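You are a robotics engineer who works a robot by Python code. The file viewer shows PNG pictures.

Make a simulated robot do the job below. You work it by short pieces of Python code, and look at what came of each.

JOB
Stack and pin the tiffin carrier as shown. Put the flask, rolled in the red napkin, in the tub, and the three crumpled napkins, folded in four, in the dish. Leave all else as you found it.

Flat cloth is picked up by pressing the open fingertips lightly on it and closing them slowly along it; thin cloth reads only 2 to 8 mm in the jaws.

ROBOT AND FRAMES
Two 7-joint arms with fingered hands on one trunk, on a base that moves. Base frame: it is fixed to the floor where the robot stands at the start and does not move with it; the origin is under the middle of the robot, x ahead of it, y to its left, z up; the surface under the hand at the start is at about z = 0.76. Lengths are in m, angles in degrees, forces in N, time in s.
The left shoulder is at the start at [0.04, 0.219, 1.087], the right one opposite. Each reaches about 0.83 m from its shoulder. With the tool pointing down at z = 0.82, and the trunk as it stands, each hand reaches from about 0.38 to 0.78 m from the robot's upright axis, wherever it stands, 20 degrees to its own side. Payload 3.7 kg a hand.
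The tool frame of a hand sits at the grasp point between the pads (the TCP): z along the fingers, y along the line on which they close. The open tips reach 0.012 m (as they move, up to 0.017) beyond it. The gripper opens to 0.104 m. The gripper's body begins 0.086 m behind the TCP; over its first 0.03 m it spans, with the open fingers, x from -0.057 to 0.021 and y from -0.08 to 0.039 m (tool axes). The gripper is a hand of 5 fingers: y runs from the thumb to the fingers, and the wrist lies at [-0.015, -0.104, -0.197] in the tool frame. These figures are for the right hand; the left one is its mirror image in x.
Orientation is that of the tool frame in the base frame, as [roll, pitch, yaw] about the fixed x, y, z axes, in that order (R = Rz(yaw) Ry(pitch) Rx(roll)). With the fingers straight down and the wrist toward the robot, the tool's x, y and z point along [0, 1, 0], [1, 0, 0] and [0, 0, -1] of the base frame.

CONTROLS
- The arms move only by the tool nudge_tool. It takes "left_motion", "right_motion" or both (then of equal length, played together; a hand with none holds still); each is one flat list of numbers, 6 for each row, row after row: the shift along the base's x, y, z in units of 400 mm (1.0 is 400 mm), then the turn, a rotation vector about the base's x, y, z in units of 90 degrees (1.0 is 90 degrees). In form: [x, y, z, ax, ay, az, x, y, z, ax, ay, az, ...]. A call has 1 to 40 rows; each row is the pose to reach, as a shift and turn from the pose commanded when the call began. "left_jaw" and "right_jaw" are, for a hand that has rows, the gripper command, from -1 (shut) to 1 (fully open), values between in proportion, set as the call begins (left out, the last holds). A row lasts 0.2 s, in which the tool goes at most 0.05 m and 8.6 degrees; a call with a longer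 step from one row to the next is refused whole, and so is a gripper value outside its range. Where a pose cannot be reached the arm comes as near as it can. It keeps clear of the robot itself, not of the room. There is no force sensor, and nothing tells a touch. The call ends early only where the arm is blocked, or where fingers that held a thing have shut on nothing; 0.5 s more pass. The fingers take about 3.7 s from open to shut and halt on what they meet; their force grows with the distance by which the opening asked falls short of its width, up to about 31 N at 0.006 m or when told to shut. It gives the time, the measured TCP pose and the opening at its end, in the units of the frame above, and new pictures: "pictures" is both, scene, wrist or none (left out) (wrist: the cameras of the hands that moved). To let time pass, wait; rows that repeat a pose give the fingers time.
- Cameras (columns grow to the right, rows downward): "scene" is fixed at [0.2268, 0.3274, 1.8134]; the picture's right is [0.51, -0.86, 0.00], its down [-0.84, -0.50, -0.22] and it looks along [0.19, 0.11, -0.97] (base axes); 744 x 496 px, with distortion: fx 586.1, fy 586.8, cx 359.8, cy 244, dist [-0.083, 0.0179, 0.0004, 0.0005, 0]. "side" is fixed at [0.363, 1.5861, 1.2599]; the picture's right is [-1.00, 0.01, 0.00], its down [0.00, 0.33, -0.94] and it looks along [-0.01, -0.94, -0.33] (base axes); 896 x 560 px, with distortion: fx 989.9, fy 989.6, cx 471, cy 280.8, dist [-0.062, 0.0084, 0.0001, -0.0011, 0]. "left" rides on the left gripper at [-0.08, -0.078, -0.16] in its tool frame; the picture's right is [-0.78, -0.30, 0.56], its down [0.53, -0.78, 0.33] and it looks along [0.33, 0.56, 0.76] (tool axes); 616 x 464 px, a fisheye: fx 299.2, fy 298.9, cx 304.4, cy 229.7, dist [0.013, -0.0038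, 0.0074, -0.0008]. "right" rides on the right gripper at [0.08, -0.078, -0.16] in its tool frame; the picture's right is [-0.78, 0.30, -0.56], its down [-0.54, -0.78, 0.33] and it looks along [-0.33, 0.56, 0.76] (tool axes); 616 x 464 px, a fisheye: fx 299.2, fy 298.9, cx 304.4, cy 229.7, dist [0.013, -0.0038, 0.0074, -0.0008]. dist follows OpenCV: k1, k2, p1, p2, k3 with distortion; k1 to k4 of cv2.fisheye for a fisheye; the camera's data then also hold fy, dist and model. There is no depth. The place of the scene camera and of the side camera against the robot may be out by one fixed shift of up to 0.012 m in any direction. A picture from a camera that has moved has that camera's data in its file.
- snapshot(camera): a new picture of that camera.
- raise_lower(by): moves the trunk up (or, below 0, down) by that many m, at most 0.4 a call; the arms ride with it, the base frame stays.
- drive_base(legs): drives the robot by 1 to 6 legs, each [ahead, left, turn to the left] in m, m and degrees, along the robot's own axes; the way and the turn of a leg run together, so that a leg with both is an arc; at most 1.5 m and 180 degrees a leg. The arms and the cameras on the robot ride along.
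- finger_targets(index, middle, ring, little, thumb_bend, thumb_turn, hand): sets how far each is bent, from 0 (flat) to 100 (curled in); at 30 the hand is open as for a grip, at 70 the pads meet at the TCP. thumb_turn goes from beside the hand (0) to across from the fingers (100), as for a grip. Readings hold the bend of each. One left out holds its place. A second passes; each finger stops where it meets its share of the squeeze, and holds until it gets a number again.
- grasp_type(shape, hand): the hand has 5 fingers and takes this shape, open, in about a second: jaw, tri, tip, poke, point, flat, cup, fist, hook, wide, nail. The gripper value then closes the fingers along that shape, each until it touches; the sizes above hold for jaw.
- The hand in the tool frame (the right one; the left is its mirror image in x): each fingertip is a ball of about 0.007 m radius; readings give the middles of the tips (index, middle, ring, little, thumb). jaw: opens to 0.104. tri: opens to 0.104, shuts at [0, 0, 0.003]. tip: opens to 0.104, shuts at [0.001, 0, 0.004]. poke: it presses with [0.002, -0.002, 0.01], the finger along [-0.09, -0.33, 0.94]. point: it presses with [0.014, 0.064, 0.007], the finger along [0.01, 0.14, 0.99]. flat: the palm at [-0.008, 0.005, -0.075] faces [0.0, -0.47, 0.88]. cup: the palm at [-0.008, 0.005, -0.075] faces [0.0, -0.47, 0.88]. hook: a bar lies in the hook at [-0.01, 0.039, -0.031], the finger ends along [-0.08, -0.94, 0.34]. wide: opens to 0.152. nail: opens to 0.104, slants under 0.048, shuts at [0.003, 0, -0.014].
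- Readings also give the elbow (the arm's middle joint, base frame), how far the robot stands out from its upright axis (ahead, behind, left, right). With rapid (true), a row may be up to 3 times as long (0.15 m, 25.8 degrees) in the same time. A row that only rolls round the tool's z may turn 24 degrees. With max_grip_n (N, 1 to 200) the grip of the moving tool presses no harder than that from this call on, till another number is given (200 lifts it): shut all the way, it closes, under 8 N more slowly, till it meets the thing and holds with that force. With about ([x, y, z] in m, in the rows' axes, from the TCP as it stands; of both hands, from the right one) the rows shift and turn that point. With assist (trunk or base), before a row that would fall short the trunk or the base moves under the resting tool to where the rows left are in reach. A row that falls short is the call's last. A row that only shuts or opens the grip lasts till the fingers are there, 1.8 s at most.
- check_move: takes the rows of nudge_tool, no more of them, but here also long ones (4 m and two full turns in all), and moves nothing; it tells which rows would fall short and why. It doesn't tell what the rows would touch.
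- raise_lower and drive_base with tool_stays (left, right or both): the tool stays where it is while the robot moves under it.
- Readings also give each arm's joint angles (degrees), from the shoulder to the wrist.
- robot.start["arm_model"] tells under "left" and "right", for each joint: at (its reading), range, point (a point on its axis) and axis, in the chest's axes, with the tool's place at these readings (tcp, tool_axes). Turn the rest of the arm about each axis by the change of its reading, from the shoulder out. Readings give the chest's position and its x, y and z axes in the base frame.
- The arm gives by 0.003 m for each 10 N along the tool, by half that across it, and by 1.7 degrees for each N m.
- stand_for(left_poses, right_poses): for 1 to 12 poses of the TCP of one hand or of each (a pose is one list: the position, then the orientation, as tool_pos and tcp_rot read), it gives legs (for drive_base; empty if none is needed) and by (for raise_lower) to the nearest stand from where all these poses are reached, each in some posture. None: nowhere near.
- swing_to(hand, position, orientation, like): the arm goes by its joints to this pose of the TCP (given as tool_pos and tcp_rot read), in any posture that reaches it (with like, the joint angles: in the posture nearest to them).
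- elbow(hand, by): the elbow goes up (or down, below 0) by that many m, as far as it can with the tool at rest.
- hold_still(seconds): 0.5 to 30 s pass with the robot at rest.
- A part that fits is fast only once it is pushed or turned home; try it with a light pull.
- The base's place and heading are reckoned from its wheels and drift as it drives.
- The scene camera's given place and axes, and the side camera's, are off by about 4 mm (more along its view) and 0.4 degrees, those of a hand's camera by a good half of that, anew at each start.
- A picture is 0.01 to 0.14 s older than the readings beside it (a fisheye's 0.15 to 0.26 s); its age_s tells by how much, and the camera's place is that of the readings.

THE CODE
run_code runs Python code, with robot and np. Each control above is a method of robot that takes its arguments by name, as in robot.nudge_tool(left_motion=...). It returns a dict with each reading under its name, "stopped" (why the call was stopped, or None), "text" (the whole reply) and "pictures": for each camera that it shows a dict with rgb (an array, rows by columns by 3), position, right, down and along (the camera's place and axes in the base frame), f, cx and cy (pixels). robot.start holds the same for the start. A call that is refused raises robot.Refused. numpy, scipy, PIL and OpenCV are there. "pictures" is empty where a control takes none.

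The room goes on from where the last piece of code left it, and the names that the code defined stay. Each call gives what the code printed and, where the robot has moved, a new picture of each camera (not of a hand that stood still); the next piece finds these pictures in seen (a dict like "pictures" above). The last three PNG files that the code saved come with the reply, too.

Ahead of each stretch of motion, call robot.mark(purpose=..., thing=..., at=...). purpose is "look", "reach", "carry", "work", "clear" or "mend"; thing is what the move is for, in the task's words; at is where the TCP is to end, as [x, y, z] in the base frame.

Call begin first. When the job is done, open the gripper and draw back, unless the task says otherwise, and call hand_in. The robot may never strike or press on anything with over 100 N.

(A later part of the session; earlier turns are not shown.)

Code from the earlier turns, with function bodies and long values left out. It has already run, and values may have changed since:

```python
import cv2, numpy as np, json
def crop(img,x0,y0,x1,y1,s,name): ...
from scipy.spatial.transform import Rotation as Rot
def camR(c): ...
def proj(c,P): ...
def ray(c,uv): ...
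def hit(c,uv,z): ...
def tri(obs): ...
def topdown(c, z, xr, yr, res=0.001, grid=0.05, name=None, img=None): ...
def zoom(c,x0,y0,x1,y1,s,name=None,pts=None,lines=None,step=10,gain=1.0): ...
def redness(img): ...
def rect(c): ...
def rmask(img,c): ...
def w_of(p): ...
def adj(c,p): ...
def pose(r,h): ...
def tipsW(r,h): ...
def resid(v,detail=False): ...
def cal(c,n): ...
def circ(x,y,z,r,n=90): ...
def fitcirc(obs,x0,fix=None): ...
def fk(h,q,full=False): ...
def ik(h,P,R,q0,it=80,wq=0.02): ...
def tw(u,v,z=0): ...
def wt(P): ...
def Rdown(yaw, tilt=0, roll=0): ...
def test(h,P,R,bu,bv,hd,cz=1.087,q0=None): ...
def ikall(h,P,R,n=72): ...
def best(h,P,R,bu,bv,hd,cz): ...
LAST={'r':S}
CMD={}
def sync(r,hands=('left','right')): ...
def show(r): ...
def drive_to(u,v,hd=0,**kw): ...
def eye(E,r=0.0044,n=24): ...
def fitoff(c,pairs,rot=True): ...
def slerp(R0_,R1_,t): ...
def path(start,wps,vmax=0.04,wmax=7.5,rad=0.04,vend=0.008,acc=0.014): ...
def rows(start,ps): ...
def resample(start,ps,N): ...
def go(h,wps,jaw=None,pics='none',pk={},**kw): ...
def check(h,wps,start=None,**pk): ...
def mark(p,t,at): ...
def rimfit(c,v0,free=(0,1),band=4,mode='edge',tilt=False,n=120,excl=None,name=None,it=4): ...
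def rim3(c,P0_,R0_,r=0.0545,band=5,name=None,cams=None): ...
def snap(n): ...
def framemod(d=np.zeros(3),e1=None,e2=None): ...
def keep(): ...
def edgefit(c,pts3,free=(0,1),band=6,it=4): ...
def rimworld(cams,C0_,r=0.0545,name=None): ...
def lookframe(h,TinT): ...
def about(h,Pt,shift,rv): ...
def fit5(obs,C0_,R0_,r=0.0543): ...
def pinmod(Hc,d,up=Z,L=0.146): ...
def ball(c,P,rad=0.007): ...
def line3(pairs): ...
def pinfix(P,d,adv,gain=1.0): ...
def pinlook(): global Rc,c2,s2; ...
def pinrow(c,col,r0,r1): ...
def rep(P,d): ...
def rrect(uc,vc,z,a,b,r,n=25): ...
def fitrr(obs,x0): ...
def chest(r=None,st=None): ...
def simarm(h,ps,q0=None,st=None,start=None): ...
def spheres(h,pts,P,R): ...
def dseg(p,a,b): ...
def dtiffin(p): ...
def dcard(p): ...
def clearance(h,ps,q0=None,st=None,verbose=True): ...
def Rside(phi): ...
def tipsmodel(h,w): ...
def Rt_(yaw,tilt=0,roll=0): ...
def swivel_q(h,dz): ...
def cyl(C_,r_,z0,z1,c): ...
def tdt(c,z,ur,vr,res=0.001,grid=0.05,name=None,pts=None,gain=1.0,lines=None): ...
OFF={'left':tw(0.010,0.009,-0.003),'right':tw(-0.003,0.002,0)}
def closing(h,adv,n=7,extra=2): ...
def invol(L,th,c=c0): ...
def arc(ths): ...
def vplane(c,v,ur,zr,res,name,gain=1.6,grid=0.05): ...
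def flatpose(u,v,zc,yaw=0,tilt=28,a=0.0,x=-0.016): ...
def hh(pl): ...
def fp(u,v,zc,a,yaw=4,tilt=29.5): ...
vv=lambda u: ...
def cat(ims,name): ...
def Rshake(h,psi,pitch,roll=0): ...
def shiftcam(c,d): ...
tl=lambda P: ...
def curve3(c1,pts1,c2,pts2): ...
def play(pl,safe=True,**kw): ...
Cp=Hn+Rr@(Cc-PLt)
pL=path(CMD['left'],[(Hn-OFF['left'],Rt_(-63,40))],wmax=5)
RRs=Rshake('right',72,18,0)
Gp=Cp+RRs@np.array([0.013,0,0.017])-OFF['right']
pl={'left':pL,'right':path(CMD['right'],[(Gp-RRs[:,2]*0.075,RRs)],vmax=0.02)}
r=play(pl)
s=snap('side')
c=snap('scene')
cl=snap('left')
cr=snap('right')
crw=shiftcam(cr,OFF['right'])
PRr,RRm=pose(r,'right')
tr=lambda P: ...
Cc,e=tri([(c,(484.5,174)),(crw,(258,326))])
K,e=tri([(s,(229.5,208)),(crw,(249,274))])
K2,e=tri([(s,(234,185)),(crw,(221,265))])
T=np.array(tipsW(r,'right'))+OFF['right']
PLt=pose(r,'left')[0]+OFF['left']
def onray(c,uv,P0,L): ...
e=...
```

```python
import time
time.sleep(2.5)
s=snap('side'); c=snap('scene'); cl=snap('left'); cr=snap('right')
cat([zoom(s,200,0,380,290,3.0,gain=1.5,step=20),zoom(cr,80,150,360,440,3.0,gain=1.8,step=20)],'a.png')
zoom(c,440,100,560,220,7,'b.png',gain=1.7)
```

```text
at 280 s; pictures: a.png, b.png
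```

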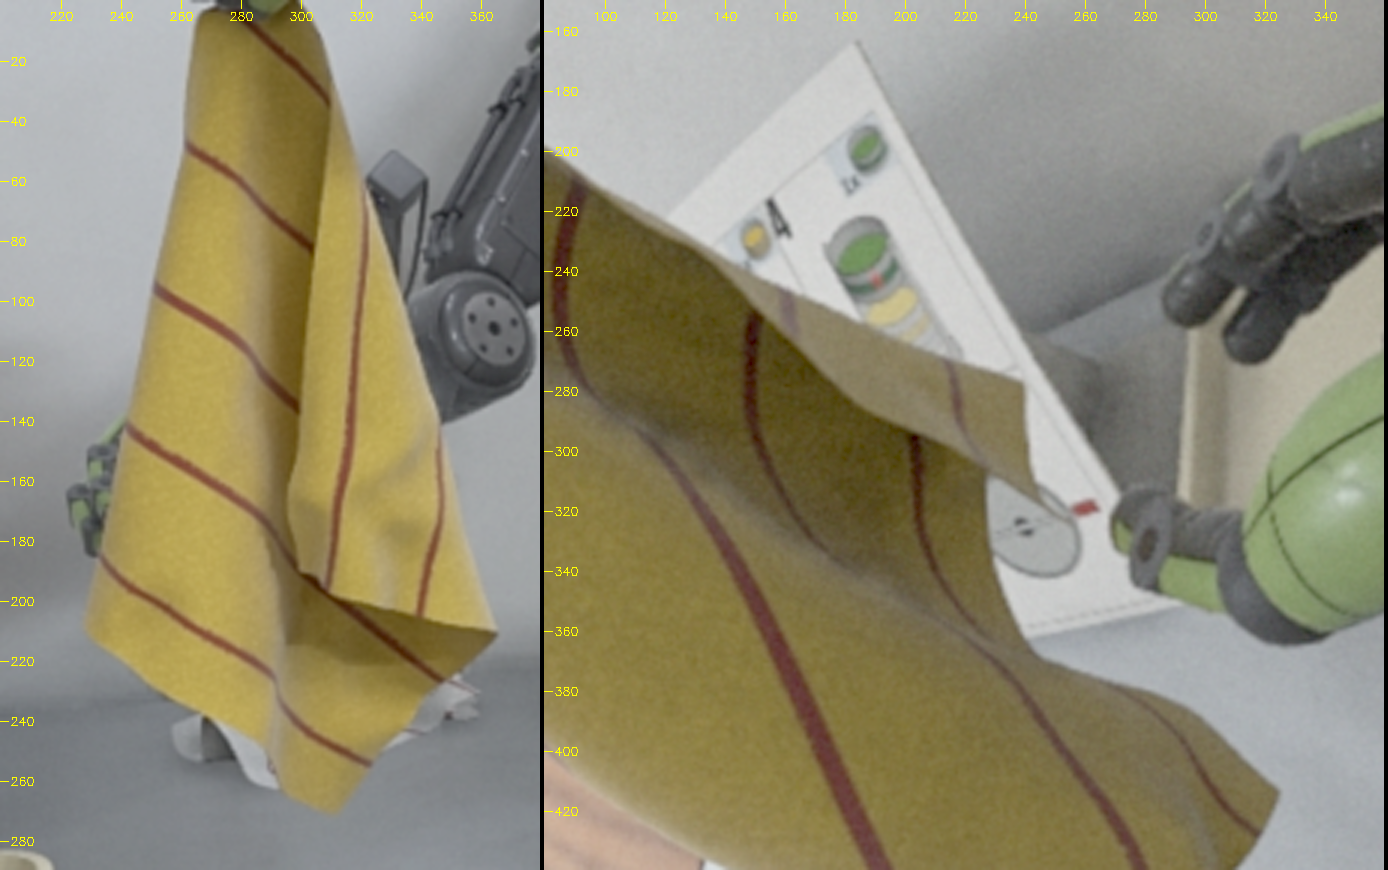

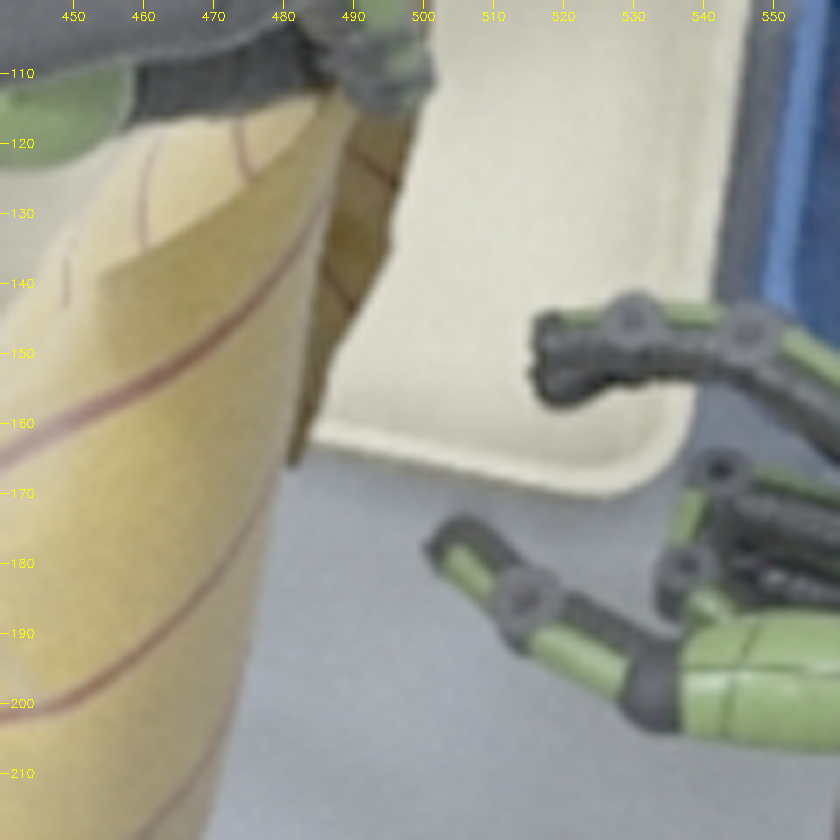

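```python
crw=shiftcam(cr,OFF['right'])
for a,b in (((481.5,166.5),(256.5,323.5)),((490.3,144),(221,298)),((496.5,126.5),(163,263))):
    P,e=tri([(c,a),(crw,b)]); print(a,b,np.round(wt(P),3),tr(P),e,round(np.linalg.norm(P-PLt),3),np.round(proj(s,P)))
for uv,L in (((256.5,323.5),0.267),((221,298),0.235),((163,263),0.175)):
    P=onray(crw,uv,PLt,L)[1]; print(uv,np.round(wt(P),3),tr(P),'scene',np.round(proj(c,P)),'side',np.round(proj(s,P)))
K,e=tri([(s,(228,210)),(crw,(239.5,277))]); print('bend bottom',np.round(wt(K),3),tr(K),e, proj(c,K))
```

```text
(481.5, 166.5) (256.5, 323.5) [0.685 0.116 0.945] [-0.001  -0.0226  0.0464] [array([-0.2,  0.4]), array([ 0., -1.])] 0.251 [271. 192.]
(490.3, 144) (221, 298) [0.698 0.117 0.983] [ 0.037  -0.0108  0.0403] [array([-3.7,  6. ]), array([  1. , -14.9])] 0.215 [259. 165.]
(496.5, 126.5) (163, 263) [0.701 0.122 1.032] [ 0.0856 -0.0098  0.0311] [array([-5.9,  8.1]), array([  2.7, -21.5])] 0.168 [255. 127.]
(256.5, 323.5) [0.697 0.133 0.928] [-0.0109 -0.0167  0.0706] scene [470. 162.] side [265. 209.]
(221, 298) [0.706 0.143 0.962] [ 0.0253 -0.0113  0.0726] scene [468. 147.] side [257. 185.]
(163, 263) [0.697 0.137 1.022] [ 0.0798 -0.0187  0.0466] scene [479. 138.] side [260. 137.]
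bend bottom [0.746 0.155 0.937] [0.0095 0.0234 0.1027] [array([-1.2, -0.8]), array([0.2, 1.8])] [462.4902 128.9799]
at 280 s; pictures: none, as the robot has not moved
```

```python
crw0=crw
Ce=tw(0.69,0.122,0.938); RRs=Rshake('right',56,18,0)
pre=Ce+RRs@np.array([0.016,0.012,-0.035])-OFF['right']
r=go('right',[(pre,RRs,0.012)],jaw=0.046/0.052-1,pk=dict(wmax=4))
time.sleep(2)
s=snap('side'); c=snap('scene'); cr=snap('right')
cat([zoom(cr,130,170,360,400,3.8,gain=1.8,step=20),zoom(c,450,100,540,220,6,gain=1.7)],'a.png')
```

```text
t=281.9 stopped=None base=[0.0525, 0.2905, 28.4] chest z=1.211
  left [0.5688, 0.3466, 1.1948] [140.0, 0.1, 45.3] w=0.0000 jaw q [116, 13, -111, 92, 54, 2, 62] elbow(uvz) [0.41 0.58 1.34]
  right [0.6225, 0.3028, 0.9639] [-179.0, -72.4, 73.1] w=0.0448 tri q [79, 72, -122, 120, 142, 48, 22] elbow(uvz) [ 0.38 -0.22  1.18]
at 282 s; pictures: scene, right, side, a.png
```

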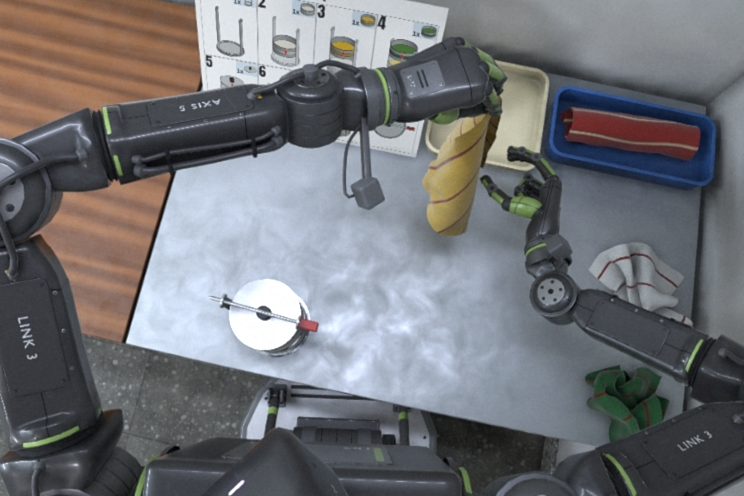

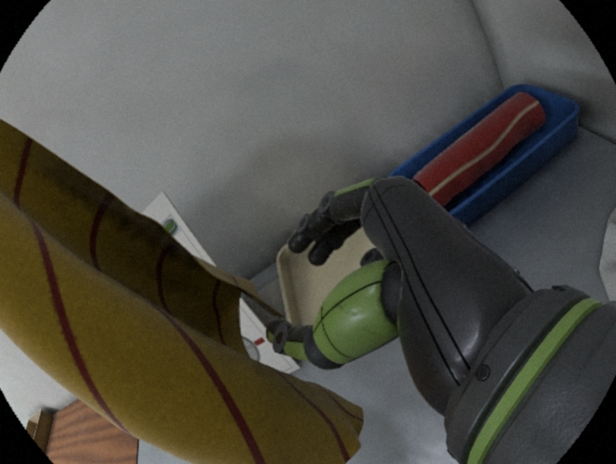

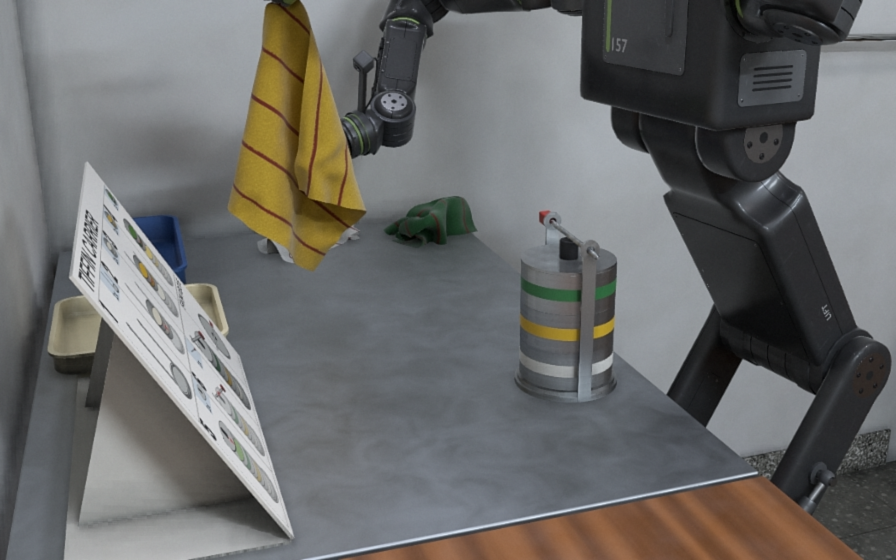

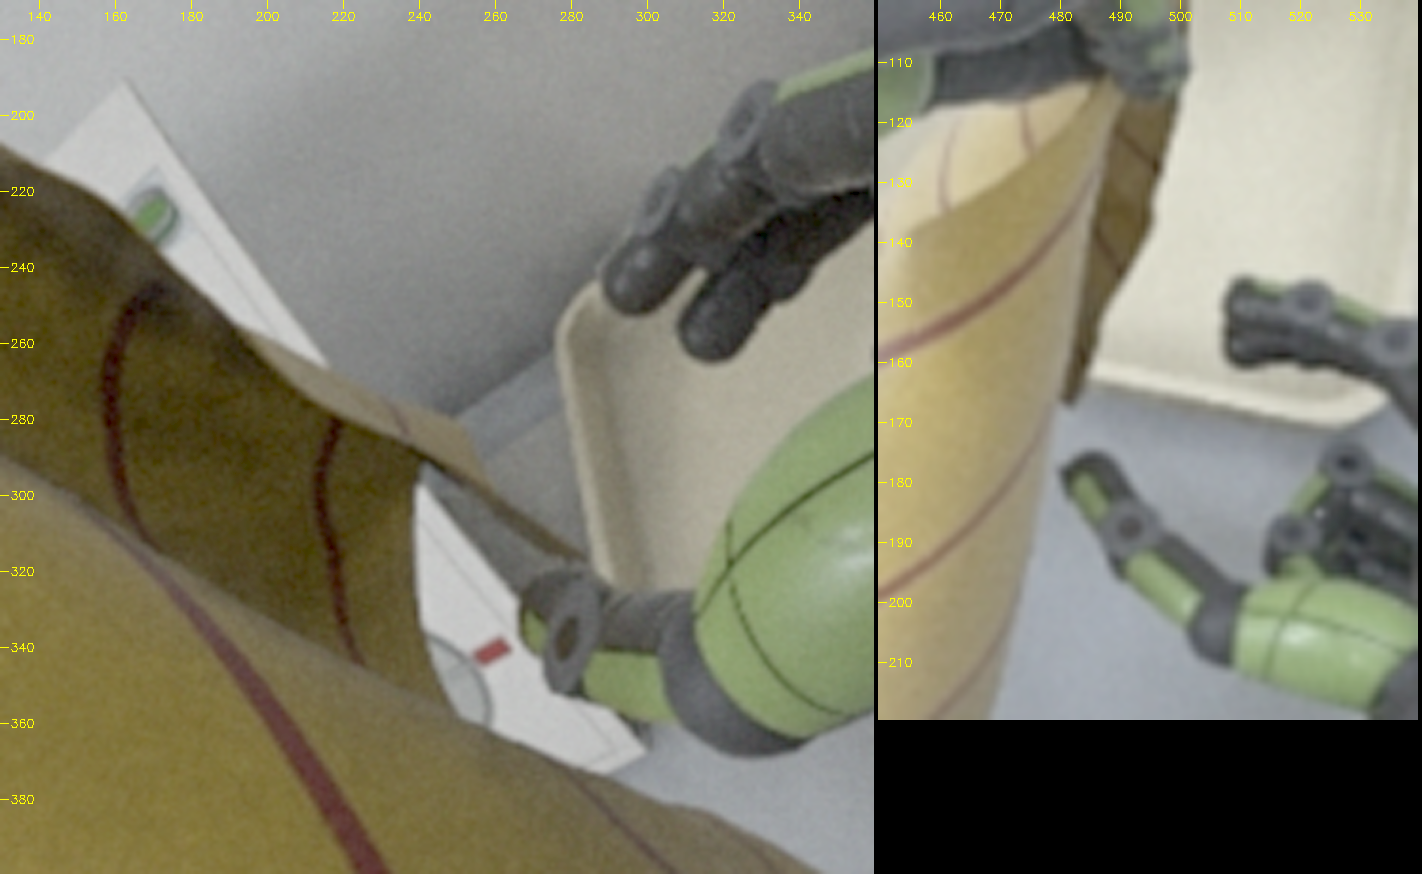

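```python
crw=shiftcam(cr,OFF['right']); PRr,RRm=pose(r,'right')
for obs in ([(crw0,(256.5,323.5)),(crw,(287,319))],[(c,(482,167.3)),(crw,(287,319))],[(c,(482,167.3)),(crw,(287,319)),(crw0,(256.5,323.5))],[(crw0,(221,298)),(crw,(238,286))],[(crw0,(239.5,277)),(crw,(252,280))]):
    P,e=tri(obs); print(np.round(wt(P),3),tr(P),e,round(np.linalg.norm(P-PLt),3))
zoom(cr,230,270,320,350,10,'a.png',gain=2.2)
```

```text
[0.685 0.118 0.94 ] [-0.0149 -0.0136  0.0307] [array([1.4, 1.9]), array([-1.8, -1.7])] 0.254
[0.684 0.115 0.942] [-0.0145 -0.0132  0.0274] [array([-0.9,  1. ]), array([ 0.2, -2.9])] 0.253
[0.683 0.115 0.944] [-0.0129 -0.0135  0.0268] [array([-0.8,  0.8]), array([-1.2, -3.5]), array([1. , 1.3])] 0.251
[0.694 0.126 0.978] [ 0.0241 -0.0109  0.03  ] [array([-3.4, -3.3]), array([4. , 2.9])] 0.218
[0.731 0.137 0.952] [0.0088 0.014  0.0671] [array([0.3, 0.4]), array([-0.4, -0.4])] 0.251
at 282 s; pictures: a.png
```

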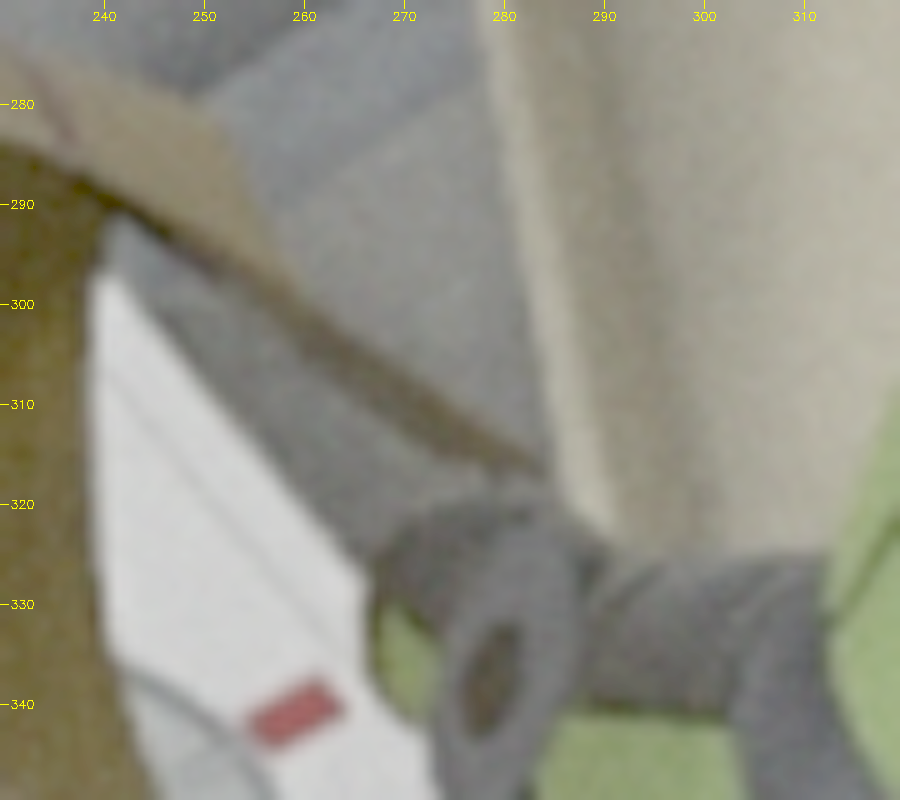

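```python
G=PRr+RRm@np.array([0.007,-0.004,0.044])
r=go('right',[(G,None,0.008)],jaw=0.034/0.052-1,pk=dict(vend=0.004),quiet=True)
cr=snap('right'); a=zoom(cr,190,200,370,380,3.6,gain=1.9,step=20)
r=play({'right':[CMD['right']]},jaw={'right':-1},max_grip_n=20)
print(r['right_bend'],r['right_fingertips'],r['right_grip_width'])
cr=snap('right'); cat([a,zoom(cr,190,200,370,380,3.6,gain=1.9,step=20)],'a.png')
```

```text
t=286.5 stopped=None base=[0.0525, 0.2905, 28.4] chest z=1.210
  left [0.5688, 0.3466, 1.195] [140.0, 0.1, 45.3] w=0.0000 jaw q [116, 13, -111, 92, 54, 2, 62] elbow(uvz) [0.41 0.58 1.34]
  right [0.6291, 0.344, 0.9572] [-178.6, -72.4, 72.8] w=0.0000 tri q [78, 64, -120, 116, 147, 52, 20] elbow(uvz) [ 0.41 -0.2   1.17]
[70.0, 71.0, 98.0, 99.0, 70.0, 100.0] [[0.0106, 0.0014, 0.0039], [-0.0078, 0.0025, 0.0054], [-0.0247, -0.0068, -0.06], [-0.0358, -0.0084, -0.0659], [-0.0003, -0.0043, 0.0038]] 0.0
at 287 s; pictures: scene, right, side, a.png
```

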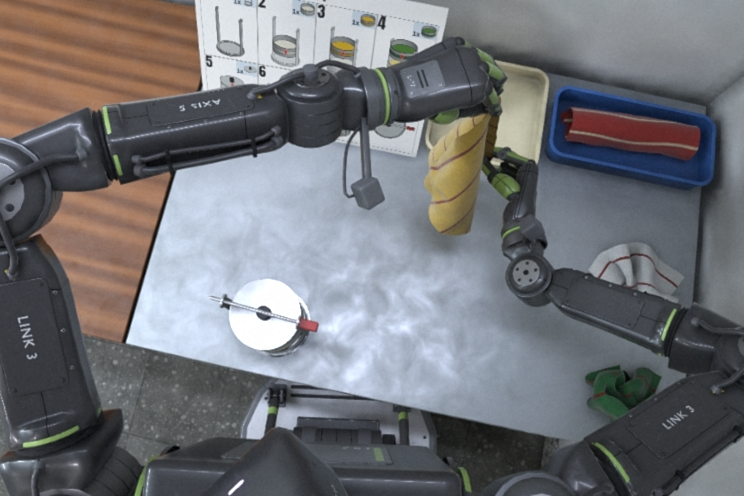

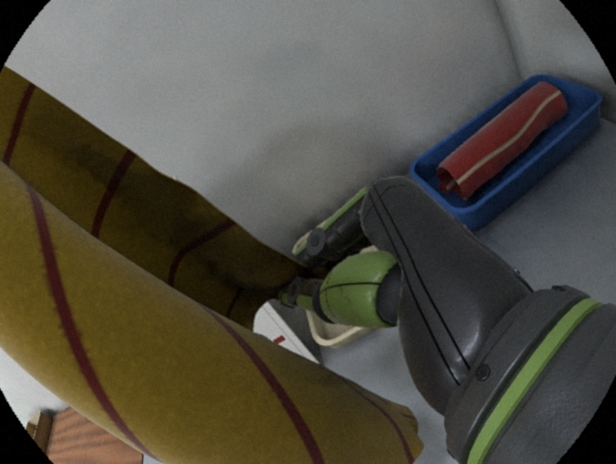

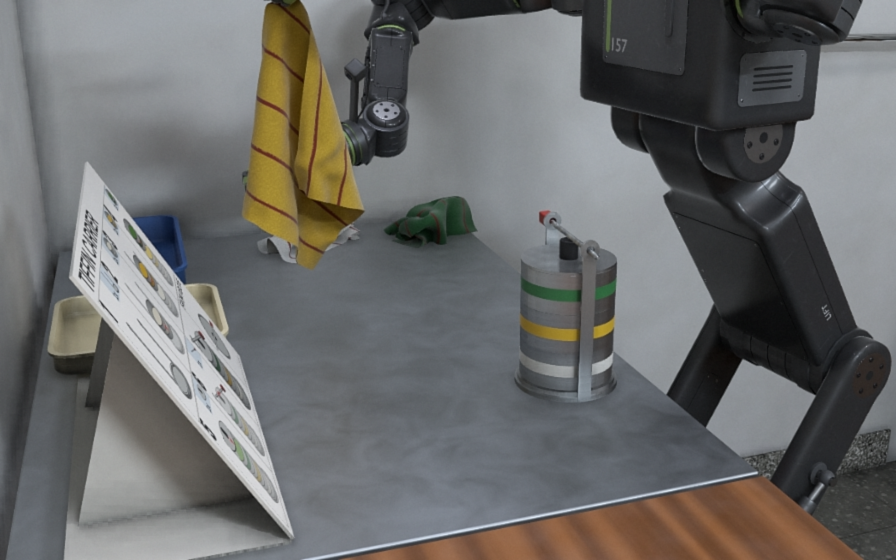

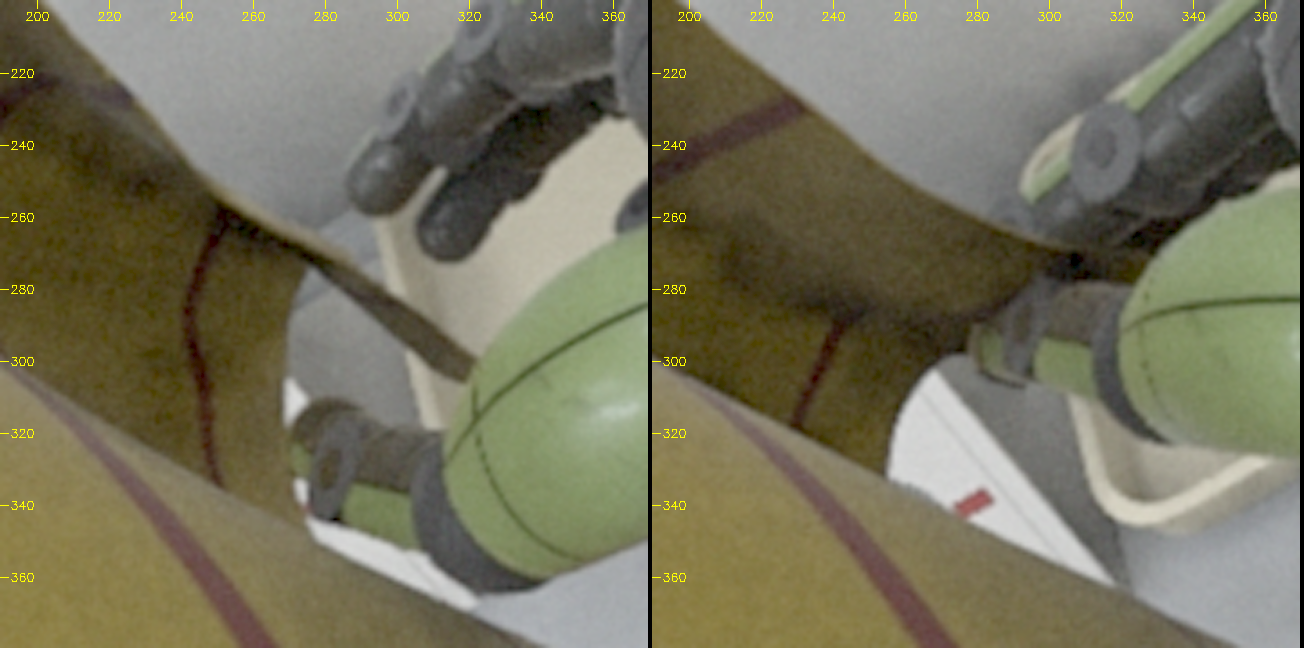

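```python
SL=tw(0.69,0.160,1.075)-OFF['left']; SR=tw(0.69,-0.077,1.075)-OFF['right']
for mid,yw in ((Rshake('right',72,25,0),20),(Rshake('right',75,40,10),20),(slerp(Rshake('right',72,18,0),Rt_(45,30),0.3),20)):
    pr=path(CMD['right'],[(tw(0.70,0.06,0.97)-OFF['right'],mid,0.02,0.03),(tw(0.695,-0.03,1.02)-OFF['right'],Rt_(40,25),0.02,0.03),(SR,Rt_(yw,15),0.02)],wmax=7)
    res,sim=clearance('right',pr); print(len(pr)); print(np.round([x[0] for x in sim[::2]]).astype(int))
pl={'left':path(CMD['left'],[(SL,Rt_(-58,32))],vmax=0.02),'right':pr}; _=clearance('left',pl['left'])
N=max(len(p) for p in pl.values()); a=resample(CMD['left'],pl['left'],N); b=resample(CMD['right'],pl['right'],N)
print(hh(pl),np.round([np.linalg.norm(x[0]+OFF['left']-y[0]-OFF['right']) for x,y in zip(a,b)],3), np.linalg.norm(CMD['left'][0]+OFF['left']-CMD['right'][0]-OFF['right']))
```

```text
right clear {'tiffin': (0.293, 'wrist', 0), 'wall': (0.02, 'elbow', 18), 'card': (0.213, 'knuckle', 0), 'table': (0.167, 'knuckle', 0)} ikerr 0.028 end q [13, 98, -15, 104, -74, 32, 171] elbow [ 0.28 -0.26  1.23]
20
[[  81   67 -120  115  145   43   19]
 [  84   76 -119  111  134   23   24]
 [  84   80 -115  107  120   11   30]
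 [  80   82 -107  106   93    4   44]
 [ 116   81 -143  105   46    6   81]
 [ 124   83 -146  104  -10    8  125]
 [ 128   85 -146  104  -37   13  139]
 [ 133   87 -146  104  -51   19  139]
 [ 140   90 -145  106  -76   27  162]
 [ 102   91 -100  104  -81   38  171]]
right clear {'tiffin': (0.292, 'wrist', 0), 'wall': (0.021, 'elbow', 18), 'card': (0.212, 'knuckle', 0), 'table': (0.171, 'knuckle', 0)} ikerr 0.024 end q [134, 91, -128, 109, 82, -45, 12] elbow [ 0.29 -0.26  1.21]
20
[[  84   67 -122  116  154   43   12]
 [ 111   69 -146  114  163   25    6]
 [ 114   73 -146  109  163   11   -3]
 [ 117   76 -146  108  163    7  -18]
 [ 120   78 -146  106  163    2  -32]
 [ 127   82 -146  108   88  -10   29]
 [ 126   85 -141  106  111  -14   -8]
 [ 124   87 -136  104  122  -20  -33]
 [ 129   90 -134  106  105  -27  -19]
 [ 133   91 -129  109   85  -40    6]]
right clear {'tiffin': (0.291, 'wrist', 0), 'wall': (0.02, 'elbow', 16), 'card': (0.21, 'knuckle', 0), 'table': (0.168, 'knuckle', 0)} ikerr 0.028 end q [13, 97, -15, 104, -75, 33, 171] elbow [ 0.28 -0.26  1.23]
18
[[  80   67 -121  114  142   45   18]
 [  83   73 -120  110  125   29   23]
 [  83   77 -116  104   90   16   47]
 [  93   80 -122  103   59   12   66]
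 [ 115   81 -141  103   29   11   87]
 [ 126   83 -146  103  -16   12  119]
 [ 132   86 -146  103  -46   18  136]
 [ 140   90 -145  106  -75   27  161]
 [ 102   91 -100  104  -81   38  171]]
left clear {'tiffin': (0.256, 'cam', 6), 'wall': (0.505, 'knuckle', 5), 'card': (0.211, 'knuckle', 6), 'table': (0.36, 'palm', 6)} ikerr 0.000 end q [105, 9, -114, 86, 50, -3, 58] elbow [0.44 0.56 1.28]
(0.116, 'tips', 'cam', 0) [0.232 0.226 0.22  0.215 0.21  0.205 0.201 0.198 0.195 0.194 0.195 0.197 0.199 0.202 0.209 0.218 0.228 0.237] 0.2387382418663015
at 287 s; pictures: none, as the robot has not moved
```

```python
def qtarget(h,P,R,q0=None,w=0.004,st=None,show_=False,zmin=0):
    b,Rb=chest(st=st); q0=np.array(LAST['r'][h+'_joint angles'] if q0 is None else q0,float)
    rs=[x for x in ikall(h,Rb.T@(P-b),Rb.T@R,120) if x[0]>5 and x[1][1]<88 and (Rb@x[2]+b)[2]>zmin]
    sc_=lambda x:min(x[0],35)-w*((x[1]-q0)**2).sum()
    m,q,E=max(rs,key=sc_)
    if show_: print(h,'target q',np.round(q),'margin',round(m),'elbow',np.round(wt(Rb@E+b),2))
    return q
def jpath(h,P,R,q1,N=None,q0=None,start=None,wmax=7,vmax=0.03):
    """orientation from the joints' straight path; position on the straight line (or as given by the caller later)"""
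    b,Rb=chest(); q0=np.array(LAST['r'][h+'_joint angles'] if q0 is None else q0,float); S=CMD[h] if start is None else start
    ts=np.linspace(0,1,41); F=[fk(h,q0+(q1-q0)*t) for t in ts]; Ps=np.array([Rb@f[0]+b for f in F]); Rs=[Rb@f[1] for f in F]
    e0=Rot.from_matrix(S[1]@Rs[0].T).as_rotvec(); e1=Rot.from_matrix(R@Rs[-1].T).as_rotvec()
    Ps=Ps+np.outer(1-ts,S[0]-Ps[0])+np.outer(ts,P-Ps[-1]); Rs=[Rot.from_rotvec(e0*(1-t)+e1*t).as_matrix()@r_ for t,r_ in zip(ts,Rs)]
    return path(S,[(p,r_,vmax,0.0) for p,r_ in zip(Ps[2::2],Rs[2::2])],wmax=wmax)
RS=Rt_(22,15); q1=qtarget('right',SR,RS,show_=True,w=0.001)
pr=jpath('right',SR,RS,q1)
res,sim=clearance('right',pr); print(len(pr)); print(np.round([x[0] for x in sim[::2]]).astype(int)); print(np.round([wt(p[0]) for p in pr[::2]],3))
pl={'left':path(CMD['left'],[(SL,Rt_(-58,32))],vmax=0.02),'right':pr}
def seps(pl):
    N=max(len(p) for p in pl.values()); a=resample(CMD['left'],pl['left'],N); b=resample(CMD['right'],pl['right'],N)
    return np.round([np.linalg.norm(x[0]+OFF['left']-y[0]-OFF['right']) for x,y in zip(a,b)],3)
print(hh(pl),seps(pl)); print(robot.check_move(right_motion=rows(CMD['right'],pr))['text'][:200])
```

```text
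right target q [  2.  83.   9. 108.  81. -51.   7.] margin 36 elbow [ 0.3  -0.26  1.18]
right clear {'tiffin': (0.267, 'wrist', 0), 'wall': (0.021, 'elbow', 16), 'card': (0.182, 'knuckle', 2), 'table': (0.171, 'knuckle', 0)} ikerr 0.023 end q [120, 91, -115, 102, -81, 42, 171] elbow [ 0.29 -0.26  1.21]
17
[[  79   63 -119  115  145   49   21]
 [  82   65 -117  114  132   38   26]
 [  85   69 -115  113  118   27   30]
 [  88   74 -112  112  100   16   37]
 [ 101   78 -121  111   65    7   63]
 [ 129   79 -146  110  -12    6  134]
 [ 137   84 -146  107  -61   19  171]
 [ 145   88 -146  103  -73   33  171]
 [ 120   91 -115  102  -81   42  171]]
[[ 0.707  0.142  0.969]
 [ 0.703  0.168  1.009]
 [ 0.696  0.167  1.039]
 [ 0.692  0.145  1.052]
 [ 0.691  0.112  1.055]
 [ 0.693  0.068  1.054]
 [ 0.695  0.017  1.056]
 [ 0.695 -0.038  1.065]
 [ 0.694 -0.076  1.075]]
(0.031, 'tips', 'tips', 8) [0.22  0.193 0.167 0.142 0.121 0.104 0.092 0.086 0.086 0.094 0.108 0.126 0.148 0.173 0.199 0.224 0.237]
every row is in reach
right fingertips at the last pose, as now bent (base frame): [[0.674, 0.154, 1.072], [0.688, 0.14, 1.071], [0.68, 0.111, 1.136], [0.687, 0.101, 1.142], [0.678, 0.142, 1.07]]
at 288 s; pictures: scene, side
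```

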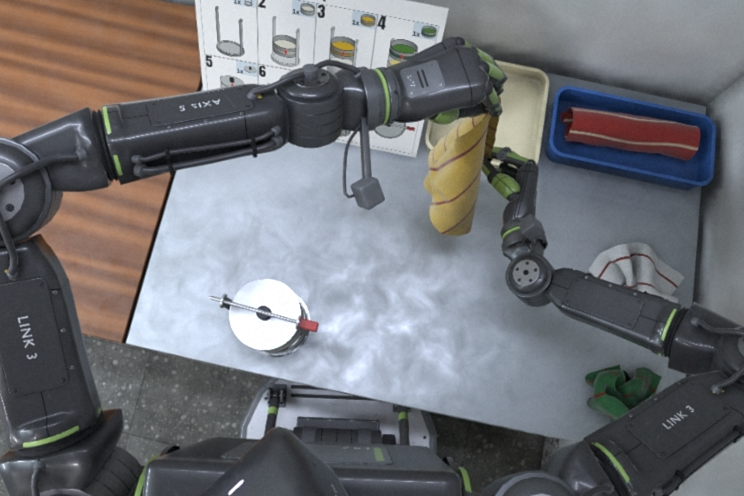

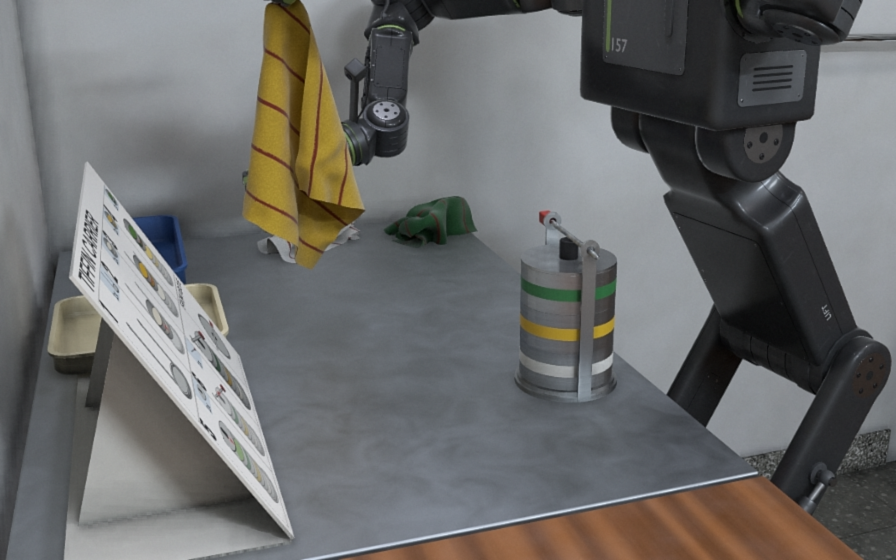

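```python
def wrist_of(h,q,R,neg=True):
    """wrist joints (branch j6<0 if neg) that give R (chest frame) with the arm joints of q"""
    from scipy.optimize import least_squares
    bestq=None
    for x0 in ([0,-60,60],[90,-40,0],[140,-40,-60],[60,-40,60],[-40,-60,120]):
        x0=np.array(x0,float)
        if not neg: x0[1]*=-1
        f=lambda x:Rot.from_matrix(fk(h,np.r_[q[:4],x])[1]@R.T).as_rotvec()
        o=least_squares(f,x0,bounds=([-175,-120 if neg else 0,-180],[175,0 if neg else 120,180]))
        if bestq is None or o.cost<bestq[0]: bestq=(o.cost,o.x)
    return bestq[1]
def wpath(h,Pw,R1,N,it=5,neg=True):
    """Pw: positions of N rows; orientation such that the wrist joints run evenly to R1"""
    b,Rb=chest(); q0=np.array(LAST['r'][h+'_joint angles'],float); R0=CMD[h][1]
    tt=np.linspace(0,1,N+1)[1:]; ss=0.5*tt+0.5*(3*tt**2-2*tt**3)
    ps=[(p,slerp(R0,R1,t)) for p,t in zip(Pw,ss)]
    for k in range(it):
        Q=[x[0] for x in simarm(h,ps)]; w1=wrist_of(h,Q[-1],Rb.T@R1,neg)
        Rs=[Rb@fk(h,np.r_[q[:4],q0[4:]+(w1-q0[4:])*t])[1] for q,t in zip(Q,ss)]
        e0=Rot.from_matrix(R0@(Rb@fk(h,q0)[1]).T).as_rotvec()
        ps=[(p,slerp(o[1],Rot.from_rotvec(e0*(1-t)).as_matrix()@r_,0.6 if k<it-1 else 1)) for p,r_,t,o in zip(Pw,Rs,ss,ps)]
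        ps[-1]=(Pw[-1],R1)
    return ps
def stepmax(S,ps):
    f=[S]+ps; return max(np.degrees(np.linalg.norm(Rot.from_matrix(b[1]@a[1].T).as_rotvec())) for a,b in zip(f,f[1:])),max(np.linalg.norm(b[0]-a[0]) for a,b in zip(f,f[1:]))
N=19
Pw=[p[0] for p in resample(CMD['right'],path(CMD['right'],[(tw(0.70,0.0,0.98)-OFF['right'],None,0.02,0.08),(SR,None,0.02)]),N)]
pr=wpath('right',Pw,RS,N,it=7)
res,sim=clearance('right',pr); print(stepmax(CMD['right'],pr)); print(np.round([x[0] for x in sim[::2]]).astype(int))
pl={'left':path(CMD['left'],[(SL,Rt_(-58,32))],vmax=0.02),'right':pr}
print(hh(pl),seps(pl)); print(robot.check_move(right_motion=rows(CMD['right'],pr))['text'][:100])
```

```text
right clear {'tiffin': (0.279, 'wrist', 0), 'wall': (0.021, 'elbow', 16), 'card': (0.209, 'knuckle', 0), 'table': (0.165, 'knuckle', 0)} ikerr 0.001 end q [135, 91, -129, 108, 85, -44, 8] elbow [ 0.29 -0.26  1.21]
(np.float64(8.41938317041838), np.float64(0.013718450705904025))
[[  79   65 -120  115  145   49   19]
 [  82   71 -121  114  140   41   18]
 [  85   76 -121  112  134   31   16]
 [  88   81 -121  110  126   19   15]
 [  91   85 -118  108  119    7   13]
 [ 120   86 -140  106  109   -6   13]
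 [ 125   89 -138  106  102  -18   11]
 [ 130   90 -134  106   95  -29   10]
 [ 133   91 -131  107   89  -38    8]
 [ 135   91 -129  108   85  -44    8]]
(0.115, 'tips', 'cam', 0) [0.232 0.227 0.222 0.217 0.214 0.212 0.21  0.209 0.208 0.207 0.207 0.207 0.208 0.21  0.213 0.217 0.224 0.231 0.237]
every row is in reach
right fingertips at the last pose, as now bent (base frame): [[0.674, 0.154, 1
at 288 s; pictures: scene, side
```

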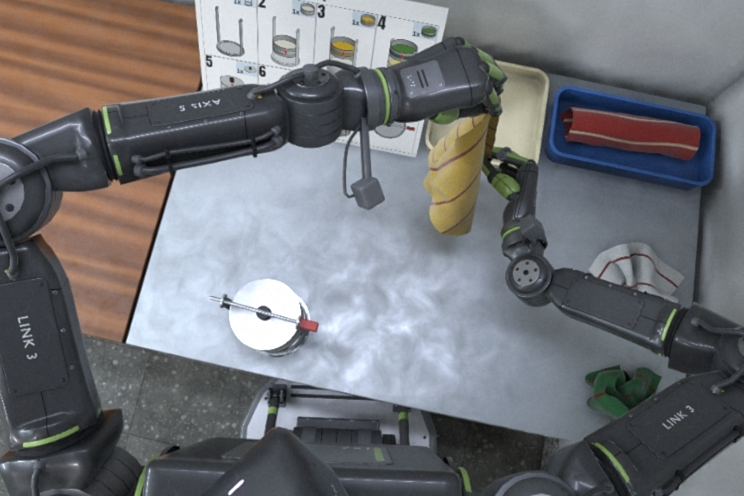

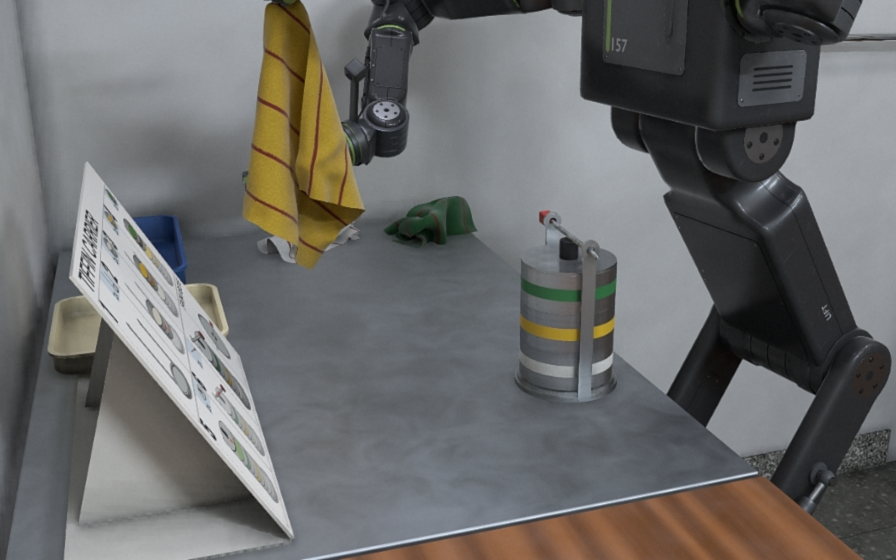

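```python
mark('work','yellow napkin',SR)
r=play(pl); time.sleep(1.5)
s=snap('side'); c=snap('scene'); cl=snap('left'); cr=snap('right')
```

```text
t=291.8 stopped=None base=[0.0525, 0.2905, 28.4] chest z=1.210
  left [0.5991, 0.3666, 1.0794] [148.1, -0.2, 49.9] w=0.0000 jaw q [105, 8, -114, 85, 51, -2, 58] elbow(uvz) [0.44 0.56 1.29]
  right [0.6815, 0.1439, 1.0752] [164.6, -0.6, 130.2] w=0.0000 tri q [100, 92, -94, 108, 86, -43, 7] elbow(uvz) [ 0.28 -0.26  1.21]
at 293 s; pictures: scene, right, left, side
```

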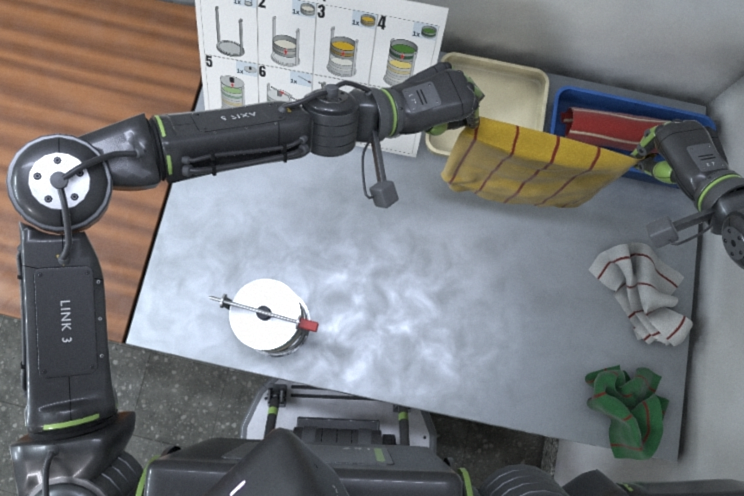

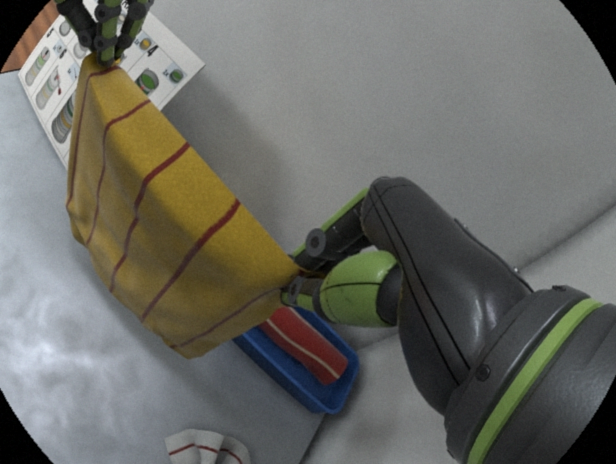

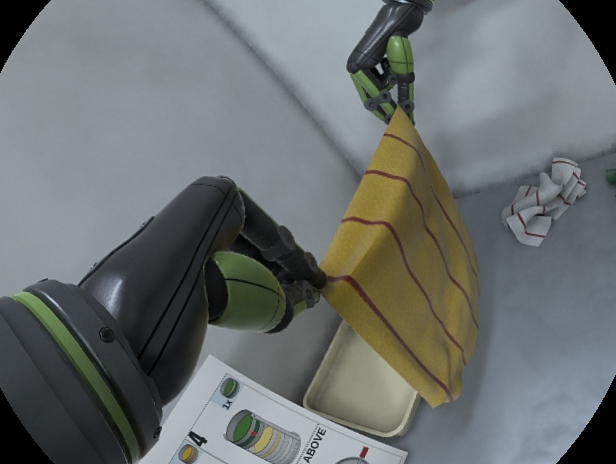

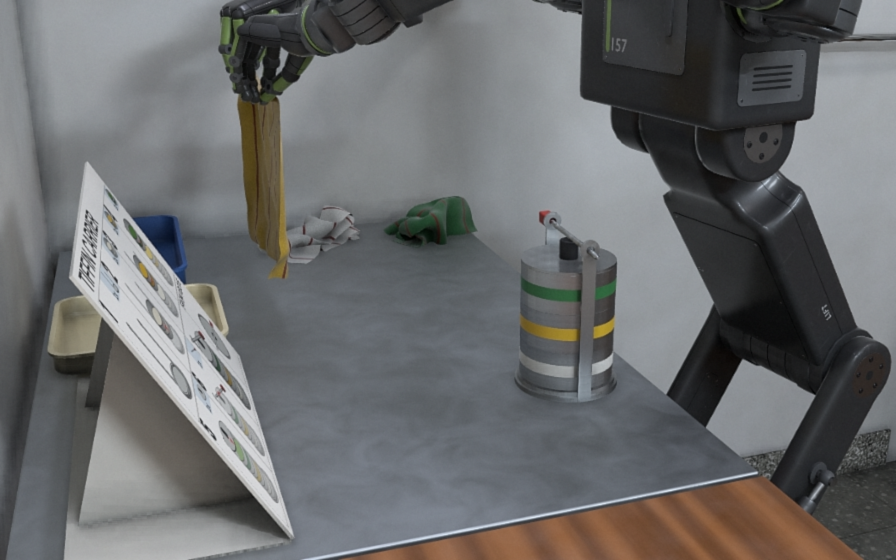

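```python
cat([zoom(cl,300,90,500,420,2.8,gain=1.4,step=20),zoom(cr,50,40,330,370,2.8,gain=1.6,step=20)],'a.png')
cat([zoom(s,210,60,330,300,3.7,gain=1.4,step=20),zoom(c,430,100,660,220,4,gain=1.4,step=20)],'b.png')
```

```text
at 293 s; pictures: a.png, b.png
```

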